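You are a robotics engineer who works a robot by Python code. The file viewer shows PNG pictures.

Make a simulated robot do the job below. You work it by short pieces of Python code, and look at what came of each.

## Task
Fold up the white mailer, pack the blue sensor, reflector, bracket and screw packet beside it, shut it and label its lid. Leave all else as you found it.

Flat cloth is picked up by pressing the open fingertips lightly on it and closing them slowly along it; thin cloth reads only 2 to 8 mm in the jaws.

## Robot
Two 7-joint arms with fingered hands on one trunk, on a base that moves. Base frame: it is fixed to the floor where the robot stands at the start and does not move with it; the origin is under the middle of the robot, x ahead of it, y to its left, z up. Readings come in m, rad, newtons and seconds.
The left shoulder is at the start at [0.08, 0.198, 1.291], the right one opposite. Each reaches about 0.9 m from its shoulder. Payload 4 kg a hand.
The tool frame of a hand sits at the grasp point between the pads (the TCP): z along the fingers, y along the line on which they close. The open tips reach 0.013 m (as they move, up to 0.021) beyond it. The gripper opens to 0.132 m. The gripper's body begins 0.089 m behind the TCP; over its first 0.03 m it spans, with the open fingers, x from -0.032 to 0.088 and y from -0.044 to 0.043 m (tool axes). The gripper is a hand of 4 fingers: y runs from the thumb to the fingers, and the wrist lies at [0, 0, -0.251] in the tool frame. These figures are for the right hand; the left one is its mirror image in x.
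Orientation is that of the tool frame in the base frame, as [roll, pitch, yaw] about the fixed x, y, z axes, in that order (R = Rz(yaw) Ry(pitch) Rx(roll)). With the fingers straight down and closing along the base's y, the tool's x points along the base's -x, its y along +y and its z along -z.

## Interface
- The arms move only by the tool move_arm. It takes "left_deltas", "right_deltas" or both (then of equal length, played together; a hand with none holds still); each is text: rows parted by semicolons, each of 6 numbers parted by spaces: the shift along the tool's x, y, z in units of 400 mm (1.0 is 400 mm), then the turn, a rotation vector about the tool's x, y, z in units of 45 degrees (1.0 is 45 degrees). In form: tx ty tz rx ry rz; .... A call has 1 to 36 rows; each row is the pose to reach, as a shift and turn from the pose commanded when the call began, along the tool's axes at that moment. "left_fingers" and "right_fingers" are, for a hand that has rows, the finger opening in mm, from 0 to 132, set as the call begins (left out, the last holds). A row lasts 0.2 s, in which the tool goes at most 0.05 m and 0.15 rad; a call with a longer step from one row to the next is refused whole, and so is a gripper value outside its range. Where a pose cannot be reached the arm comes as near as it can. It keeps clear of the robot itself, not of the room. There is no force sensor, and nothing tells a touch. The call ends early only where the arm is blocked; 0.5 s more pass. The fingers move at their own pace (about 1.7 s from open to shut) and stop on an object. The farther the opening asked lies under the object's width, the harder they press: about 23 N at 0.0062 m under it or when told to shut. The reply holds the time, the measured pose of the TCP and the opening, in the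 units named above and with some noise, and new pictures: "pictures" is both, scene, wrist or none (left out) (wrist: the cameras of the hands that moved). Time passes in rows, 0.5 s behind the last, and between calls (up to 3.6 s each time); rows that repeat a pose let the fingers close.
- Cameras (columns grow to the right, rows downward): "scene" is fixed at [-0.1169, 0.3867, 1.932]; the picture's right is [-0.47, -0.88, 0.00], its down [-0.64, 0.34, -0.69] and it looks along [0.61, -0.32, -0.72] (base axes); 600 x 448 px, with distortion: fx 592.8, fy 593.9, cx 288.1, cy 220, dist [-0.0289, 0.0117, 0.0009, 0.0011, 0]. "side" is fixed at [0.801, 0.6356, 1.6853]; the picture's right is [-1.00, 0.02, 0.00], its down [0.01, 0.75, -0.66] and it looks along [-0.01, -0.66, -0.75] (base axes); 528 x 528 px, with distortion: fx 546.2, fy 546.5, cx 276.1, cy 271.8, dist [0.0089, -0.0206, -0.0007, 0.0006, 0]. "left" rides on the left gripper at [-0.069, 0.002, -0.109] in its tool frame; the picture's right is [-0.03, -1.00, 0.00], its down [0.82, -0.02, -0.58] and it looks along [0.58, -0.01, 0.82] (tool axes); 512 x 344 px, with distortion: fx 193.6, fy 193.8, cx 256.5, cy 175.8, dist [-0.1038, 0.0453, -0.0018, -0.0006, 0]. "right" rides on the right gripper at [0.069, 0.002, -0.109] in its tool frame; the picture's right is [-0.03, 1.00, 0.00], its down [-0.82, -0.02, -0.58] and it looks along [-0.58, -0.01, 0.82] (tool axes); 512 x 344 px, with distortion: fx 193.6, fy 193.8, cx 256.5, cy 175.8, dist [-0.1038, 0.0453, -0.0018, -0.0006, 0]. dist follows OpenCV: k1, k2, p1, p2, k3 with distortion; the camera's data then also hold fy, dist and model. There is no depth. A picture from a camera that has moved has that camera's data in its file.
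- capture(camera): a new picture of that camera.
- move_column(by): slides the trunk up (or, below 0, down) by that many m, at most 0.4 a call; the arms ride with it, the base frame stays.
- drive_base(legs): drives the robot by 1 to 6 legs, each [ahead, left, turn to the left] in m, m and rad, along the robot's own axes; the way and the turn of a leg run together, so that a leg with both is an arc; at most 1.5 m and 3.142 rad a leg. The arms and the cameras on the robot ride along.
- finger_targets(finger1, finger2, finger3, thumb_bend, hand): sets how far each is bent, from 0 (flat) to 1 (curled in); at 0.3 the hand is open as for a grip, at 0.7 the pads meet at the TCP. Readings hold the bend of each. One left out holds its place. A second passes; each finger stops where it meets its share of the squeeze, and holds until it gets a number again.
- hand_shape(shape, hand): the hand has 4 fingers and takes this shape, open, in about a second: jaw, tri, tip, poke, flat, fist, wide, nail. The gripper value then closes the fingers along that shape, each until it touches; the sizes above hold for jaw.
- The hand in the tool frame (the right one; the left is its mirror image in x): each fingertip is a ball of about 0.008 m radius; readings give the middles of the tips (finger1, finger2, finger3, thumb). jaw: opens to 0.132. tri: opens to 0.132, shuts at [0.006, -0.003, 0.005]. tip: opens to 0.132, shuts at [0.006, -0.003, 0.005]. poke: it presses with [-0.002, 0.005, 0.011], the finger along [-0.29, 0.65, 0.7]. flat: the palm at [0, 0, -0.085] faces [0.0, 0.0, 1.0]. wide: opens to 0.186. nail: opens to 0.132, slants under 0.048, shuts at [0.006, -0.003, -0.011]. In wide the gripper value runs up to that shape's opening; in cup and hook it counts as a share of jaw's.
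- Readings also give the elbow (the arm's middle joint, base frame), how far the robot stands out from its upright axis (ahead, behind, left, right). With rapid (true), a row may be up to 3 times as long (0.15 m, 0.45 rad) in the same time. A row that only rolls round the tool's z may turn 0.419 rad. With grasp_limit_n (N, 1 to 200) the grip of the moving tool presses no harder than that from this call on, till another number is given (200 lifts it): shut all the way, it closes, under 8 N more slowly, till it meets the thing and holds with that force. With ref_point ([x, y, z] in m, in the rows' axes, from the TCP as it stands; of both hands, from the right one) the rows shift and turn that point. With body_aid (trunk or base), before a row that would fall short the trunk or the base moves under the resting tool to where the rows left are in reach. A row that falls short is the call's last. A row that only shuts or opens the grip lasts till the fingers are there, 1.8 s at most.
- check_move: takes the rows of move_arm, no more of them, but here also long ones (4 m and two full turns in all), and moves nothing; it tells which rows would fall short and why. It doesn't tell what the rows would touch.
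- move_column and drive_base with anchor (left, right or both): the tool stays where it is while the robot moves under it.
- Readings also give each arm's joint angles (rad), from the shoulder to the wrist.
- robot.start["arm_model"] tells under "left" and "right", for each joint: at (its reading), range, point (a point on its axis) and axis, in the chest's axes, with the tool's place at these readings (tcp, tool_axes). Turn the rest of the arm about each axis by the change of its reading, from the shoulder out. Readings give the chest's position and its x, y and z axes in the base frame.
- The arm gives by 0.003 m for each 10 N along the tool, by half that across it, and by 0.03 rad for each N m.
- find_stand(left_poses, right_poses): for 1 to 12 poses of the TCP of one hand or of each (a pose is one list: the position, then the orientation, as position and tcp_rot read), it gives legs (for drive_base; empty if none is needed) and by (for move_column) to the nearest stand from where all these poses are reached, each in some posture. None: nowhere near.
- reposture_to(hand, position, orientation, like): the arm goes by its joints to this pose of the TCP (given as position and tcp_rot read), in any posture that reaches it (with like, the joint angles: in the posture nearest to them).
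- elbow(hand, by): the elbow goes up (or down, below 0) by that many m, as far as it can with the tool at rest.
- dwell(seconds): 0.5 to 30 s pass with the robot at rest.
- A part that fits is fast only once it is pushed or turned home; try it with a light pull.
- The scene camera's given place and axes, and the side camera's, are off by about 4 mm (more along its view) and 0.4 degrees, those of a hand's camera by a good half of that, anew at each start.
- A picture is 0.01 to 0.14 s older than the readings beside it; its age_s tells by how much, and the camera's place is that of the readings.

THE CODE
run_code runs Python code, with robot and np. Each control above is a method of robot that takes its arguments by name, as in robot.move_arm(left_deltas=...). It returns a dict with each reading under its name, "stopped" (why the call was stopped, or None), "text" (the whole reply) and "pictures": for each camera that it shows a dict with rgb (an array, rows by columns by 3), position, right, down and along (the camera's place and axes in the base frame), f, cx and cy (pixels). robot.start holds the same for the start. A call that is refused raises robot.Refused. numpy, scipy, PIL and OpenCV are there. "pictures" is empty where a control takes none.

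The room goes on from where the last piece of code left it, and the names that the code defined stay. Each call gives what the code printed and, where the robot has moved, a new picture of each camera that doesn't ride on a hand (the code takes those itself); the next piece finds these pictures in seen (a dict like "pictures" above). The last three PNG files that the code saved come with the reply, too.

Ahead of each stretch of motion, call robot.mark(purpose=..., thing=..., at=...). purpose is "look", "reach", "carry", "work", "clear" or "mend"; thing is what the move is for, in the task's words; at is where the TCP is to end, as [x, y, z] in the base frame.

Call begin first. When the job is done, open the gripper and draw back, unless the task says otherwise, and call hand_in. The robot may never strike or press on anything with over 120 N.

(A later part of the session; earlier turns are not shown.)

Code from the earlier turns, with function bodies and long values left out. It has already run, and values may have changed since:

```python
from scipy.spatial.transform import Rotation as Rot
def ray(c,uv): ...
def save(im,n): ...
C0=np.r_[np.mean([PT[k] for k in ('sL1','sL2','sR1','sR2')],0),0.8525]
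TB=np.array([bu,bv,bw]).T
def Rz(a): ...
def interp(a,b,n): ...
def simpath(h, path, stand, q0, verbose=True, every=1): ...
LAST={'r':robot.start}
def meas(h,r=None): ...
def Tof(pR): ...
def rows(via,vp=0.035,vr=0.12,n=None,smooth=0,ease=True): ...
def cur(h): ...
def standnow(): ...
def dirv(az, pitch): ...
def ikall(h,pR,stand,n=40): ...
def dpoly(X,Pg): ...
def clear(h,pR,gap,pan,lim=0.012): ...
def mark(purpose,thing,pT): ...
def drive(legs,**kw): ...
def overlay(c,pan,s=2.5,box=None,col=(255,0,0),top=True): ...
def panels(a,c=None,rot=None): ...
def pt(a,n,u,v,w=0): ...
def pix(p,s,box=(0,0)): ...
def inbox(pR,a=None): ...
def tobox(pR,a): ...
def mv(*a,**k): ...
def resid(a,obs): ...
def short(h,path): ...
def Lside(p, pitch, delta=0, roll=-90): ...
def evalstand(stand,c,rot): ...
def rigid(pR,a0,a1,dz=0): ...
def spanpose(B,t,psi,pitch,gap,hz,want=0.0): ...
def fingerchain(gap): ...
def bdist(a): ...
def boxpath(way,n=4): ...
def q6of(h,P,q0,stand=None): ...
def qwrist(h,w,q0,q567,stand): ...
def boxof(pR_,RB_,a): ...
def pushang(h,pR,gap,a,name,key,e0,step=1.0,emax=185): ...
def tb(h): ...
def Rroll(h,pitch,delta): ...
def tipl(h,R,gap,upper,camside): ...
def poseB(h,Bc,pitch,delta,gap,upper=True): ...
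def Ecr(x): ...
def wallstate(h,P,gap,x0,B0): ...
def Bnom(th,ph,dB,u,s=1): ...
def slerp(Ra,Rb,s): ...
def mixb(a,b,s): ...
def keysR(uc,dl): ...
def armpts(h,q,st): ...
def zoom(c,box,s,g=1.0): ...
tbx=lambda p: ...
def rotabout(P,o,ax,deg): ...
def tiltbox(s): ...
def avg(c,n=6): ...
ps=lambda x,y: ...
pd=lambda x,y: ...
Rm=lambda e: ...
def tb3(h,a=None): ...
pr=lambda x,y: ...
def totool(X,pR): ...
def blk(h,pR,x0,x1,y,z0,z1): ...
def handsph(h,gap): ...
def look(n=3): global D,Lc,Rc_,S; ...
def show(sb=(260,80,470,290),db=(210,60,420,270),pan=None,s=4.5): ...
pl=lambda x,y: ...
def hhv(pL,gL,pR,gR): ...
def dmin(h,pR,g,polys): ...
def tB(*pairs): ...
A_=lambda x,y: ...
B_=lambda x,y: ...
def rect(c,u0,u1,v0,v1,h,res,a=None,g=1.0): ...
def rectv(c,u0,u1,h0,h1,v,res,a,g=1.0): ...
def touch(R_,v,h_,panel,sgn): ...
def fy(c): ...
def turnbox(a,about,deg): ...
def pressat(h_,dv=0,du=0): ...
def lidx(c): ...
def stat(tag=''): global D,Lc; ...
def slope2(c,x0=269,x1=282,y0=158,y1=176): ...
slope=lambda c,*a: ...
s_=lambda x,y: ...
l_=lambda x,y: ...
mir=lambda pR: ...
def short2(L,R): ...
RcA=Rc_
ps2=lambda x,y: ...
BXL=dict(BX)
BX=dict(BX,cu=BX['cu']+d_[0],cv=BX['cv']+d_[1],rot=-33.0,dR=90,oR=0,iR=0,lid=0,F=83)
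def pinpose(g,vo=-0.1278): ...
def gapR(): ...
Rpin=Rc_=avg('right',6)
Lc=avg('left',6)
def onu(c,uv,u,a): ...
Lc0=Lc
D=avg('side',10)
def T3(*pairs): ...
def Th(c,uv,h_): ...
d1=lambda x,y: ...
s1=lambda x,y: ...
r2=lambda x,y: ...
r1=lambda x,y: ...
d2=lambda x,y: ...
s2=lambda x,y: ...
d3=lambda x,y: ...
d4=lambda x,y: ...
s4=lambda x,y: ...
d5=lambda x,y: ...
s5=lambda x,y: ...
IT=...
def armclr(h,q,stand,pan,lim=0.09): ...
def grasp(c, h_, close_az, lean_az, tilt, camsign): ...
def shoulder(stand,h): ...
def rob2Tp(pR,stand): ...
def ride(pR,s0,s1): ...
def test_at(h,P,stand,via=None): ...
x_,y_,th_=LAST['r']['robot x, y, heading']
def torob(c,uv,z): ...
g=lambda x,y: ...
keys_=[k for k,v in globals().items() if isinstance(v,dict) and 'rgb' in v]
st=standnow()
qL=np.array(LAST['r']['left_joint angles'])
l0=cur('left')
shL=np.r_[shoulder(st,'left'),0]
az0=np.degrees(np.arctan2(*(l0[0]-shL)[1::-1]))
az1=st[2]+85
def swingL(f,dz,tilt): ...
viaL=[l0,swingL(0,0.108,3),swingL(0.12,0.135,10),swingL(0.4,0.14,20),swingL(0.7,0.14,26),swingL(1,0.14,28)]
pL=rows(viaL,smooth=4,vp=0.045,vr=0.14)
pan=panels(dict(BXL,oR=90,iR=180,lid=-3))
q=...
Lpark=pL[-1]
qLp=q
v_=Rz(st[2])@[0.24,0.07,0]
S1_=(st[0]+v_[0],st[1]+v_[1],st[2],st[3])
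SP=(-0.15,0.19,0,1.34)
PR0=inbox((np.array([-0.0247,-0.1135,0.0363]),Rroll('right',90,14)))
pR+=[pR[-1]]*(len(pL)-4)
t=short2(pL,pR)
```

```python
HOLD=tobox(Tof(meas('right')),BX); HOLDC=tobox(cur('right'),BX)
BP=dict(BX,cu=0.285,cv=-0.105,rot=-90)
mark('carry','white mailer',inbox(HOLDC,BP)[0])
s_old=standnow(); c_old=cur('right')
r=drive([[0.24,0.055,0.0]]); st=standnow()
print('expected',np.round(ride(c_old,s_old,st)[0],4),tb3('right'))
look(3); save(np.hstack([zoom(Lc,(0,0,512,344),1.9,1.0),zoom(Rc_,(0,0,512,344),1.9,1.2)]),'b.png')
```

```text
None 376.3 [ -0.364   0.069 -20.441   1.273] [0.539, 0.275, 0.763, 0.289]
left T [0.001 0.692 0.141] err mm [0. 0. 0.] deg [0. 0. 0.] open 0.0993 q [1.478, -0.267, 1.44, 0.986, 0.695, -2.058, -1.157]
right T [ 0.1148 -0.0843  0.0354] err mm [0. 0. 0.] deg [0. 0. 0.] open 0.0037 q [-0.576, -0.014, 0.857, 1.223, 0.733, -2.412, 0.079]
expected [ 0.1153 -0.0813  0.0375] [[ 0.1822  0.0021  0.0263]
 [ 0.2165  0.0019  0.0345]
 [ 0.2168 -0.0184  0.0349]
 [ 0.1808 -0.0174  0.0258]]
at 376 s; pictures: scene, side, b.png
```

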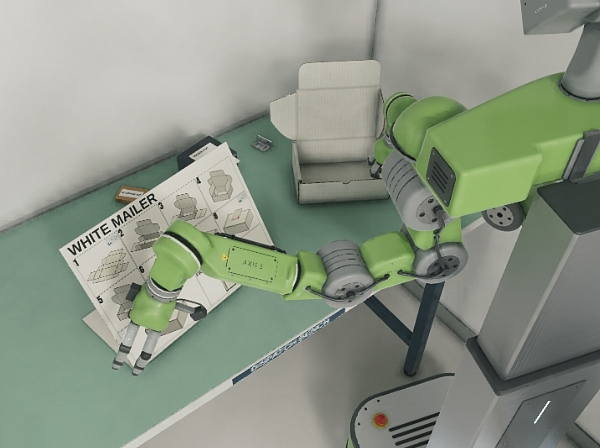

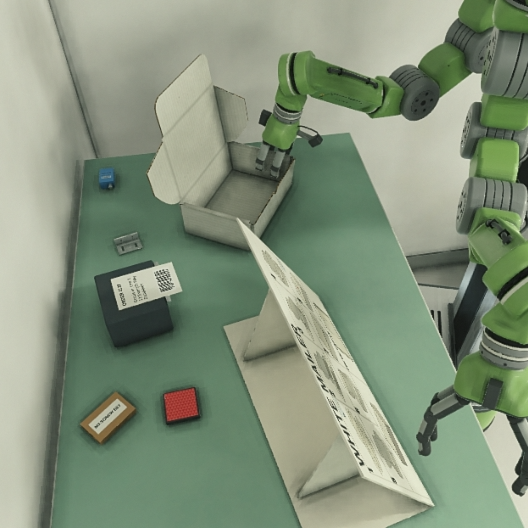

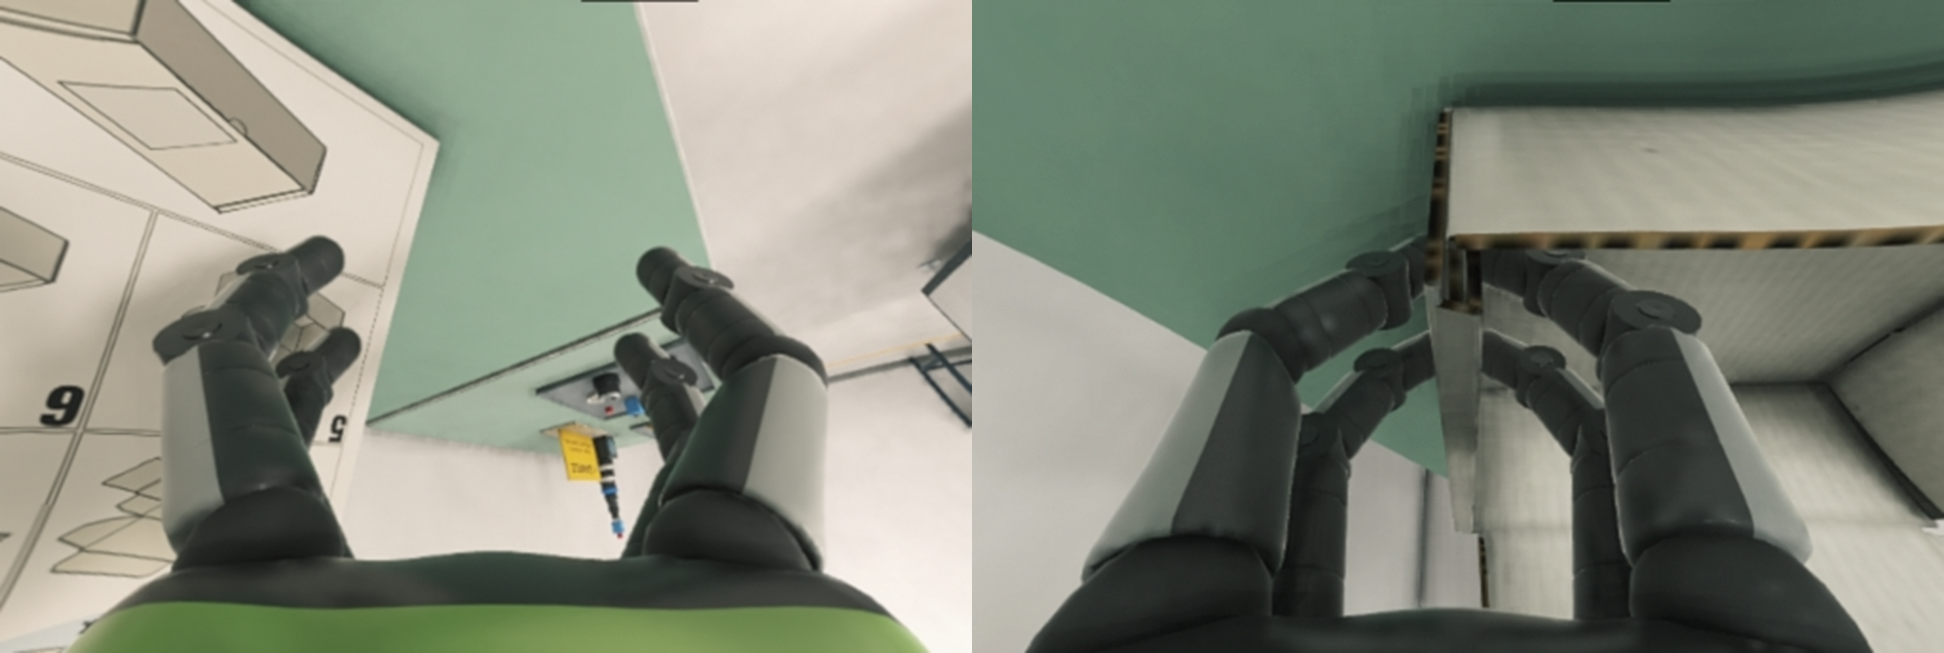

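```python
def boxfrom(pT,pB,a):
    Rr=pT[1]@pB[1].T; rot=np.degrees(np.arctan2(Rr[1,0],Rr[0,0])); c=pT[0]-Rz(rot)@pB[0]; return dict(a,cu=c[0],cv=c[1],rot=rot)
BX=boxfrom(Tof(meas('right')),HOLD,BX); print(BX['cu'],BX['cv'],BX['rot'])
BP=dict(BX,cu=0.285,cv=-0.107,rot=-90); c0=cur('right'); P2=inbox(tobox(c0,BX),BP); P2=(np.r_[P2[0][:2],0.0363],P2[1])
path=rows([c0,(c0[0]*0.75+P2[0]*0.25+[0,0,0.0003],slerp(c0[1],P2[1],0.5)),P2],vr=0.09,smooth=4)
def itemcorners(n):
    I=IT[n]; return np.array([np.r_[I['c']+(Rz(I['ang'])@[sx*I['sz'][0]/2,sy*I['sz'][1]/2,0])[:2],0.01] for sx in(-1,1) for sy in(-1,1)])
PTS=np.vstack([itemcorners('bracket'),itemcorners('sensor')])
for x in path:
    b=boxfrom(x,tobox(c0,BX),BX); pn=panels(b); print(round(b['rot']),round(min(dpoly(PTS,Pg).min() for Pg in pn.values()),3),round(pn['base'][:,1].min(),3),end=' | ')
t=short('right',path); print(t)
if 'fall short' not in t:
    r=mv(R=path); BX=boxfrom(Tof(meas('right')),HOLD,BX); print(BX['cu'],BX['cv'],BX['rot']); look(4)
    save(np.hstack([overlay(D,panels(BX),4,(90,40,330,270)),zoom(Rc_,(100,0,420,344),920/344,1.2)]),'a.png')
```

```text
0.19709547887768852 -0.001051345884767324 -33.286478622344156
-36 0.092 -0.145 | -41 0.085 -0.152 | -46 0.081 -0.158 | -51 0.086 -0.164 | -56 0.091 -0.169 | -61 0.093 -0.173 | -66 0.089 -0.177 | -71 0.081 -0.18 | -76 0.071 -0.182 | -81 0.064 -0.184 | -86 0.067 -0.184 | -89 0.071 -0.185 | -90 0.07 -0.185 | every row is in reach
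TEXT ["right joints allow a turn about the tool's z of: [2.094, -4.189]"]
rows 13 clock 379.2
right T [ 0.1695 -0.0831  0.036 ] err mm [-0.8  0.8 -0.3] deg [ 0.2 -0.   0.2] open 0.0037 q [-0.583, 0.417, 0.792, 0.614, 0.648, -2.375, 1.052]
0.2842746923851288 -0.1058590558941604 -89.83741300175643
at 379 s; pictures: scene, side, a.png
```

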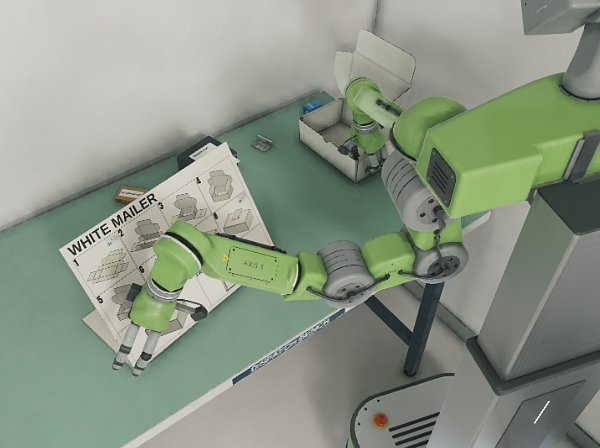

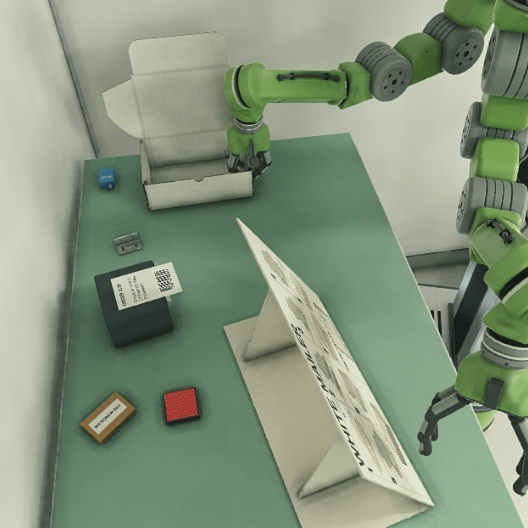

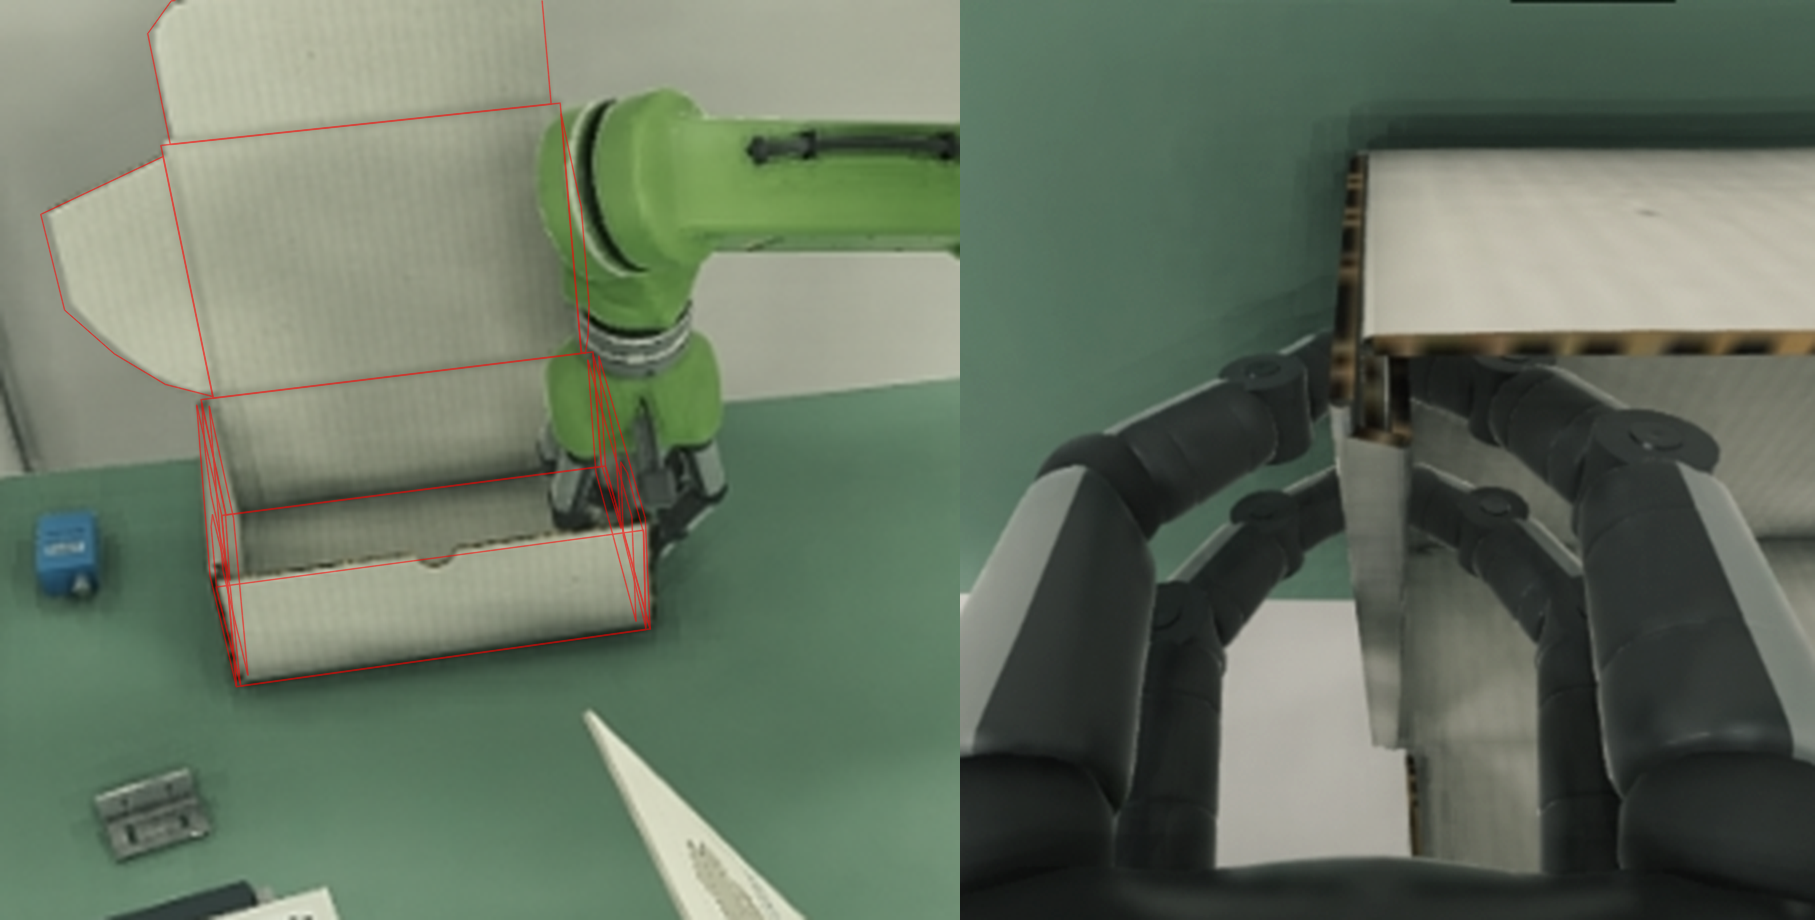

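```python
c0=tobox(cur('right'),BX); Rv=Rroll('right',90,0)
PP=(np.array([-0.026,-0.0830,0.105]),Rv)
path=[inbox(c0)]*2+[inbox(x) for x in rows([c0,(c0[0]+[0,0,0.068],slerp(c0[1],Rv,0.5)),PP],vp=0.025,smooth=3)]
pan=panels(BX); print([clear('right',x,0.04,pan,0.008) for x in path[2:]])
t=short('right',path+[inbox((PP[0]+[0,0,-0.02],Rv))]); print(t)
if 'fall short' not in t:
    mark('reach','right side wall of the white mailer',inbox(PP)[0])
    r=mv(R=path,rf=40,grasp_limit_n=200); print(tb3('right')); look(5)
    save(overlay(Rc_,pan,3.2),'a.png'); save(zoom(Rc_,(130,60,290,344),4.5,1.2),'b.png')
```

```text
[[], [], [], [], [], []]
every row is in reach
TEXT ["right joints allow a turn about the tool's z of: [2.094, -4.363]"]
rows 8 clock 382.3
right T [ 0.1987 -0.0794  0.1073] err mm [-2.5  0.7  2.3] deg [-0.   0.2 -0.1] open 0.0402 q [-0.471, 0.583, 0.833, 0.497, 0.963, -2.47, 1.075]
[[-0.0444 -0.0579  0.1021]
 [-0.0087 -0.0576  0.1017]
 [-0.0086 -0.1128  0.1027]
 [-0.0462 -0.1135  0.1022]]
at 382 s; pictures: scene, side, a.png, b.png
```

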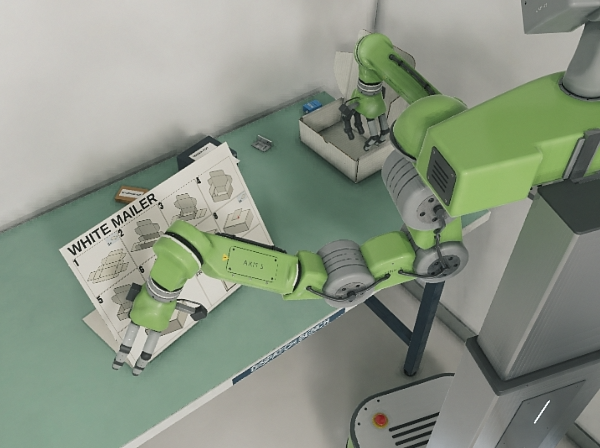

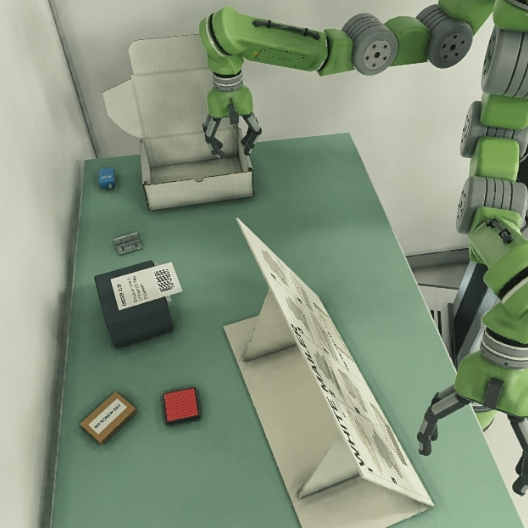

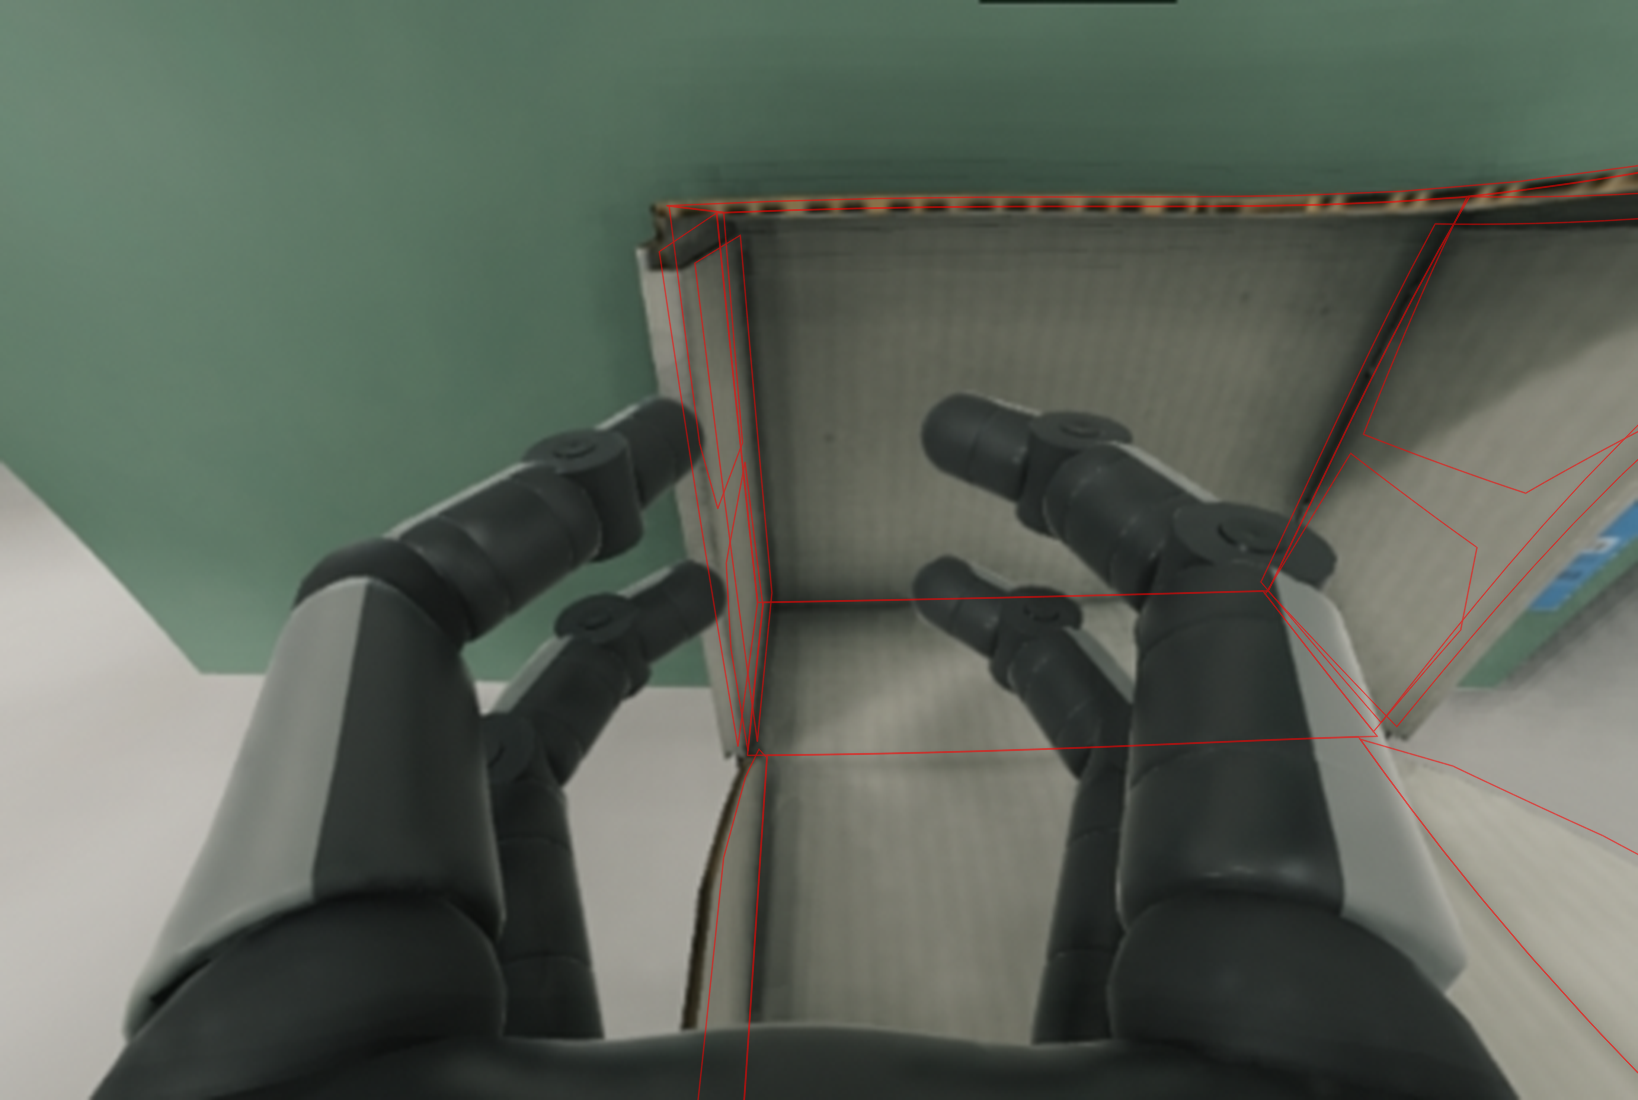

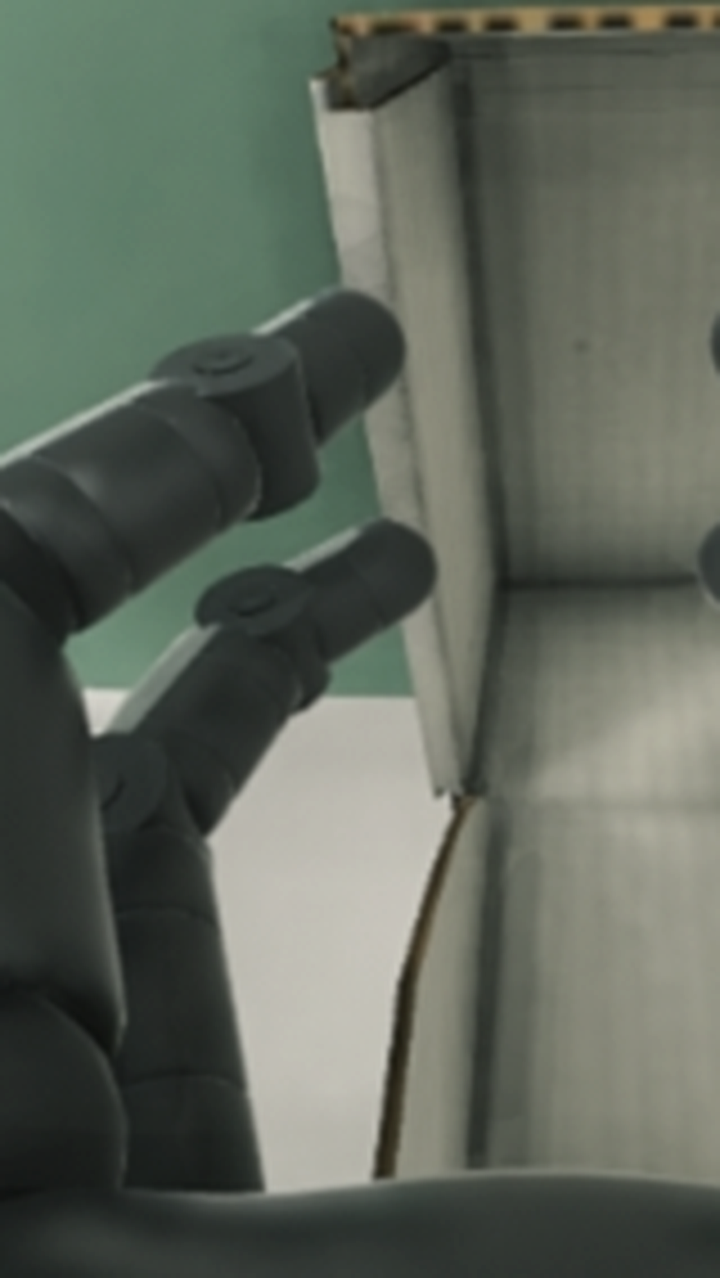

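```python
b_=lambda x,y:pix((x,y),4.5,(130,60))
def rayB(c,uv,a):
    o_,d=ray(c,uv); o_=TB.T@(o_-C0); d=TB.T@d; Rb=Rz(-a['rot']); return Rb@(o_-[a['cu'],a['cv'],0]),Rb@d
def onh(c,uv,h_,a): o,d=rayB(c,uv,a); return o+d*(h_-o[2])/d[2]
print('ridge',[np.round(onh(Rc_,b_(*p),0.083,BX),4).tolist() for p in [(372,112),(380,250),(405,460),(428,640),(452,790)]])
print('outer',[np.round(onh(Rc_,b_(*p),0.079,BX),4).tolist() for p in [(312,88),(337,250),(372,450),(410,660),(436,792)]])
print('inner bottom',[np.round(onh(Rc_,b_(*p),0.001,BX),4).tolist() for p in [(452,60),(470,300),(497,575)]])
T=tb3('right'); print('tips seen',[np.round(onh(Rc_,b_(*p),T[i,2],BX),4).tolist() for p,i in [((352,342),3),((392,566),2)]],T[[3,2]])
cur_=np.array([tobox((pt(BX,'dR',u,v),np.eye(3)),BX)[0] for (u0,v0),(u1,v1) in zip([(0.157,-0.108),(0.168,-0.133),(0.19,-0.157),(0.219,-0.178)],[(0.168,-0.133),(0.19,-0.157),(0.219,-0.178),(0.274,-0.178)]) for u,v in zip(np.linspace(u0,u1,30),np.linspace(v0,v1,30))])
hin=np.array([tobox((pt(BX,'lid',u,-0.108),np.eye(3)),BX)[0] for u in np.linspace(0.156,0.3,150)])
def oncurve(uv,C):
    o,d=rayB(Rc_,uv,BX); n=np.array([-d[2],d[0]]); i=np.abs((C[:,[0,2]]-o[[0,2]])@n).argmin(); t=(C[i,[0,2]]-o[[0,2]])@d[[0,2]]/(d[0]**2+d[2]**2); return np.round(o+d*t,4).tolist()
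print('flap edge',[oncurve(b_(*p),cur_) for p in [(462,805),(440,860),(420,925),(402,1010),(392,1100),(385,1170)]])
print('flap root inner',[oncurve(b_(*p),hin) for p in [(486,820),(478,1000),(468,1165)]])
RcP=Rc_
```

```text
ridge [[-0.074, -0.1129, 0.083], [-0.0538, -0.1145, 0.083], [-0.0158, -0.1156, 0.083], [0.0277, -0.1167, 0.083], [0.0774, -0.1172, 0.083]]
outer [[-0.077, -0.1221, 0.079], [-0.0529, -0.1224, 0.079], [-0.0157, -0.1223, 0.079], [0.0373, -0.1225, 0.079], [0.0833, -0.1223, 0.079]]
inner bottom [[-0.071, -0.1114, 0.001], [-0.0144, -0.1122, 0.001], [0.0761, -0.1119, 0.001]]
tips seen [[-0.0469, -0.1159, 0.1022], [-0.0072, -0.1158, 0.1027]] [[-0.0462 -0.1135  0.1022]
 [-0.0086 -0.1128  0.1027]]
flap edge [[0.0483, -0.1091, 0.1091], [0.0343, -0.1092, 0.1308], [0.0249, -0.109, 0.1481], [0.0255, -0.1099, 0.1605], [0.0269, -0.1098, 0.1715], [0.028, -0.1096, 0.1792]]
flap root inner [[0.0855, -0.1093, 0.0859], [0.0913, -0.1083, 0.1279], [0.0956, -0.1081, 0.1579]]
at 382 s; pictures: none, as the robot has not moved
```

```python
c0=tobox(cur('right'),BX)
path=[inbox((c0[0]+[0,0.001,-z],c0[1])) for z in (0.007,0.012,0.016,0.020,0.023,0.023)]
mark('work','right side wall of the white mailer',path[-1][0])
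r=mv(R=path); print(tb3('right')); look(5)
save(np.hstack([zoom(RcP,(170,40,270,260),4.5,1.2),zoom(Rc_,(170,40,270,260),4.5,1.2),zoom(D,(200,130,290,220),990/90,1.1)]),'b.png')
```

```text
TEXT ["right joints allow a turn about the tool's z of: [2.094, -4.363]"]
rows 6 clock 384.0
right T [ 0.1984 -0.0801  0.0915] err mm [-3.8  0.   9.5] deg [0.4 0.5 0.3] open 0.0361 q [-0.466, 0.597, 0.775, 0.506, 0.93, -2.416, 1.028]
[[-0.0443 -0.068   0.0886]
 [-0.0086 -0.0677  0.0884]
 [-0.0075 -0.1038  0.0887]
 [-0.0439 -0.1106  0.089 ]]
at 385 s; pictures: scene, side, b.png
```

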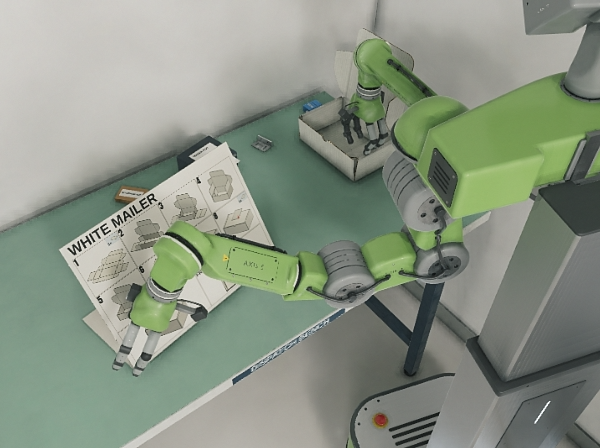

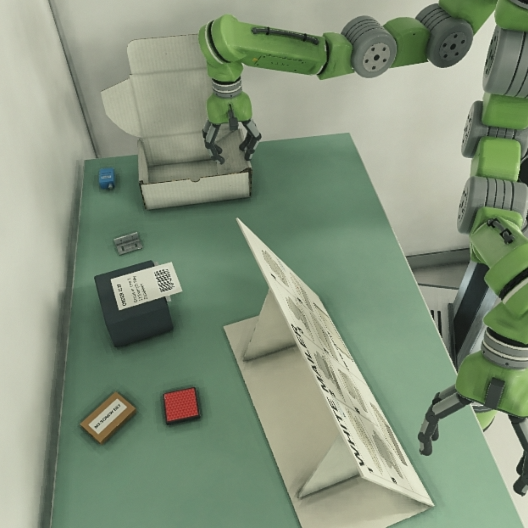

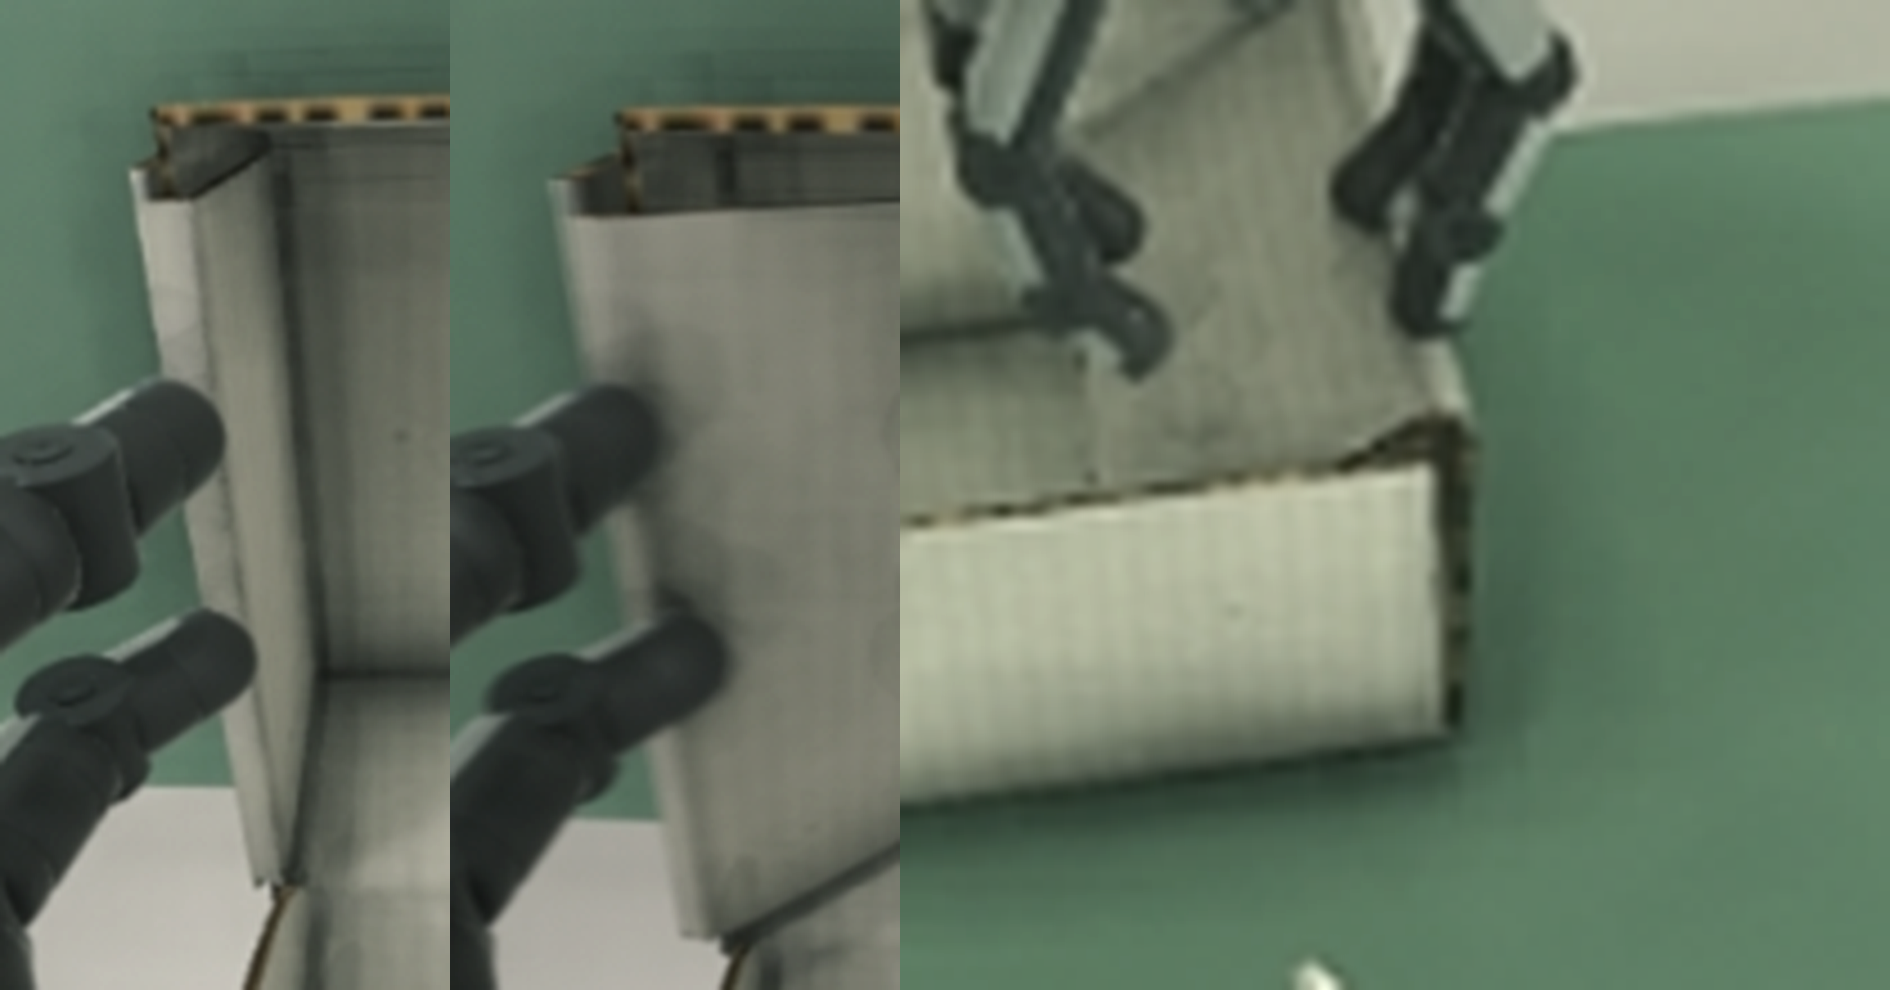

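```python
Rc_=avg('right',8)
save(zoom(Rc_,(0,0,512,344),3.4,1.25),'a.png')
save(np.hstack([zoom(RcP,(385,60,465,200),7,1.9),zoom(Rc_,(385,60,465,200),7,1.9),zoom(RcP,(205,60,265,200),7,1.6)]),'b.png')
save(np.hstack([zoom(Lc0,(0,150,80,250),8,1.6),zoom(D,(125,120,270,220),8,1.1)]),'c.png')
```

```text
at 385 s; pictures: a.png, b.png, c.png
```

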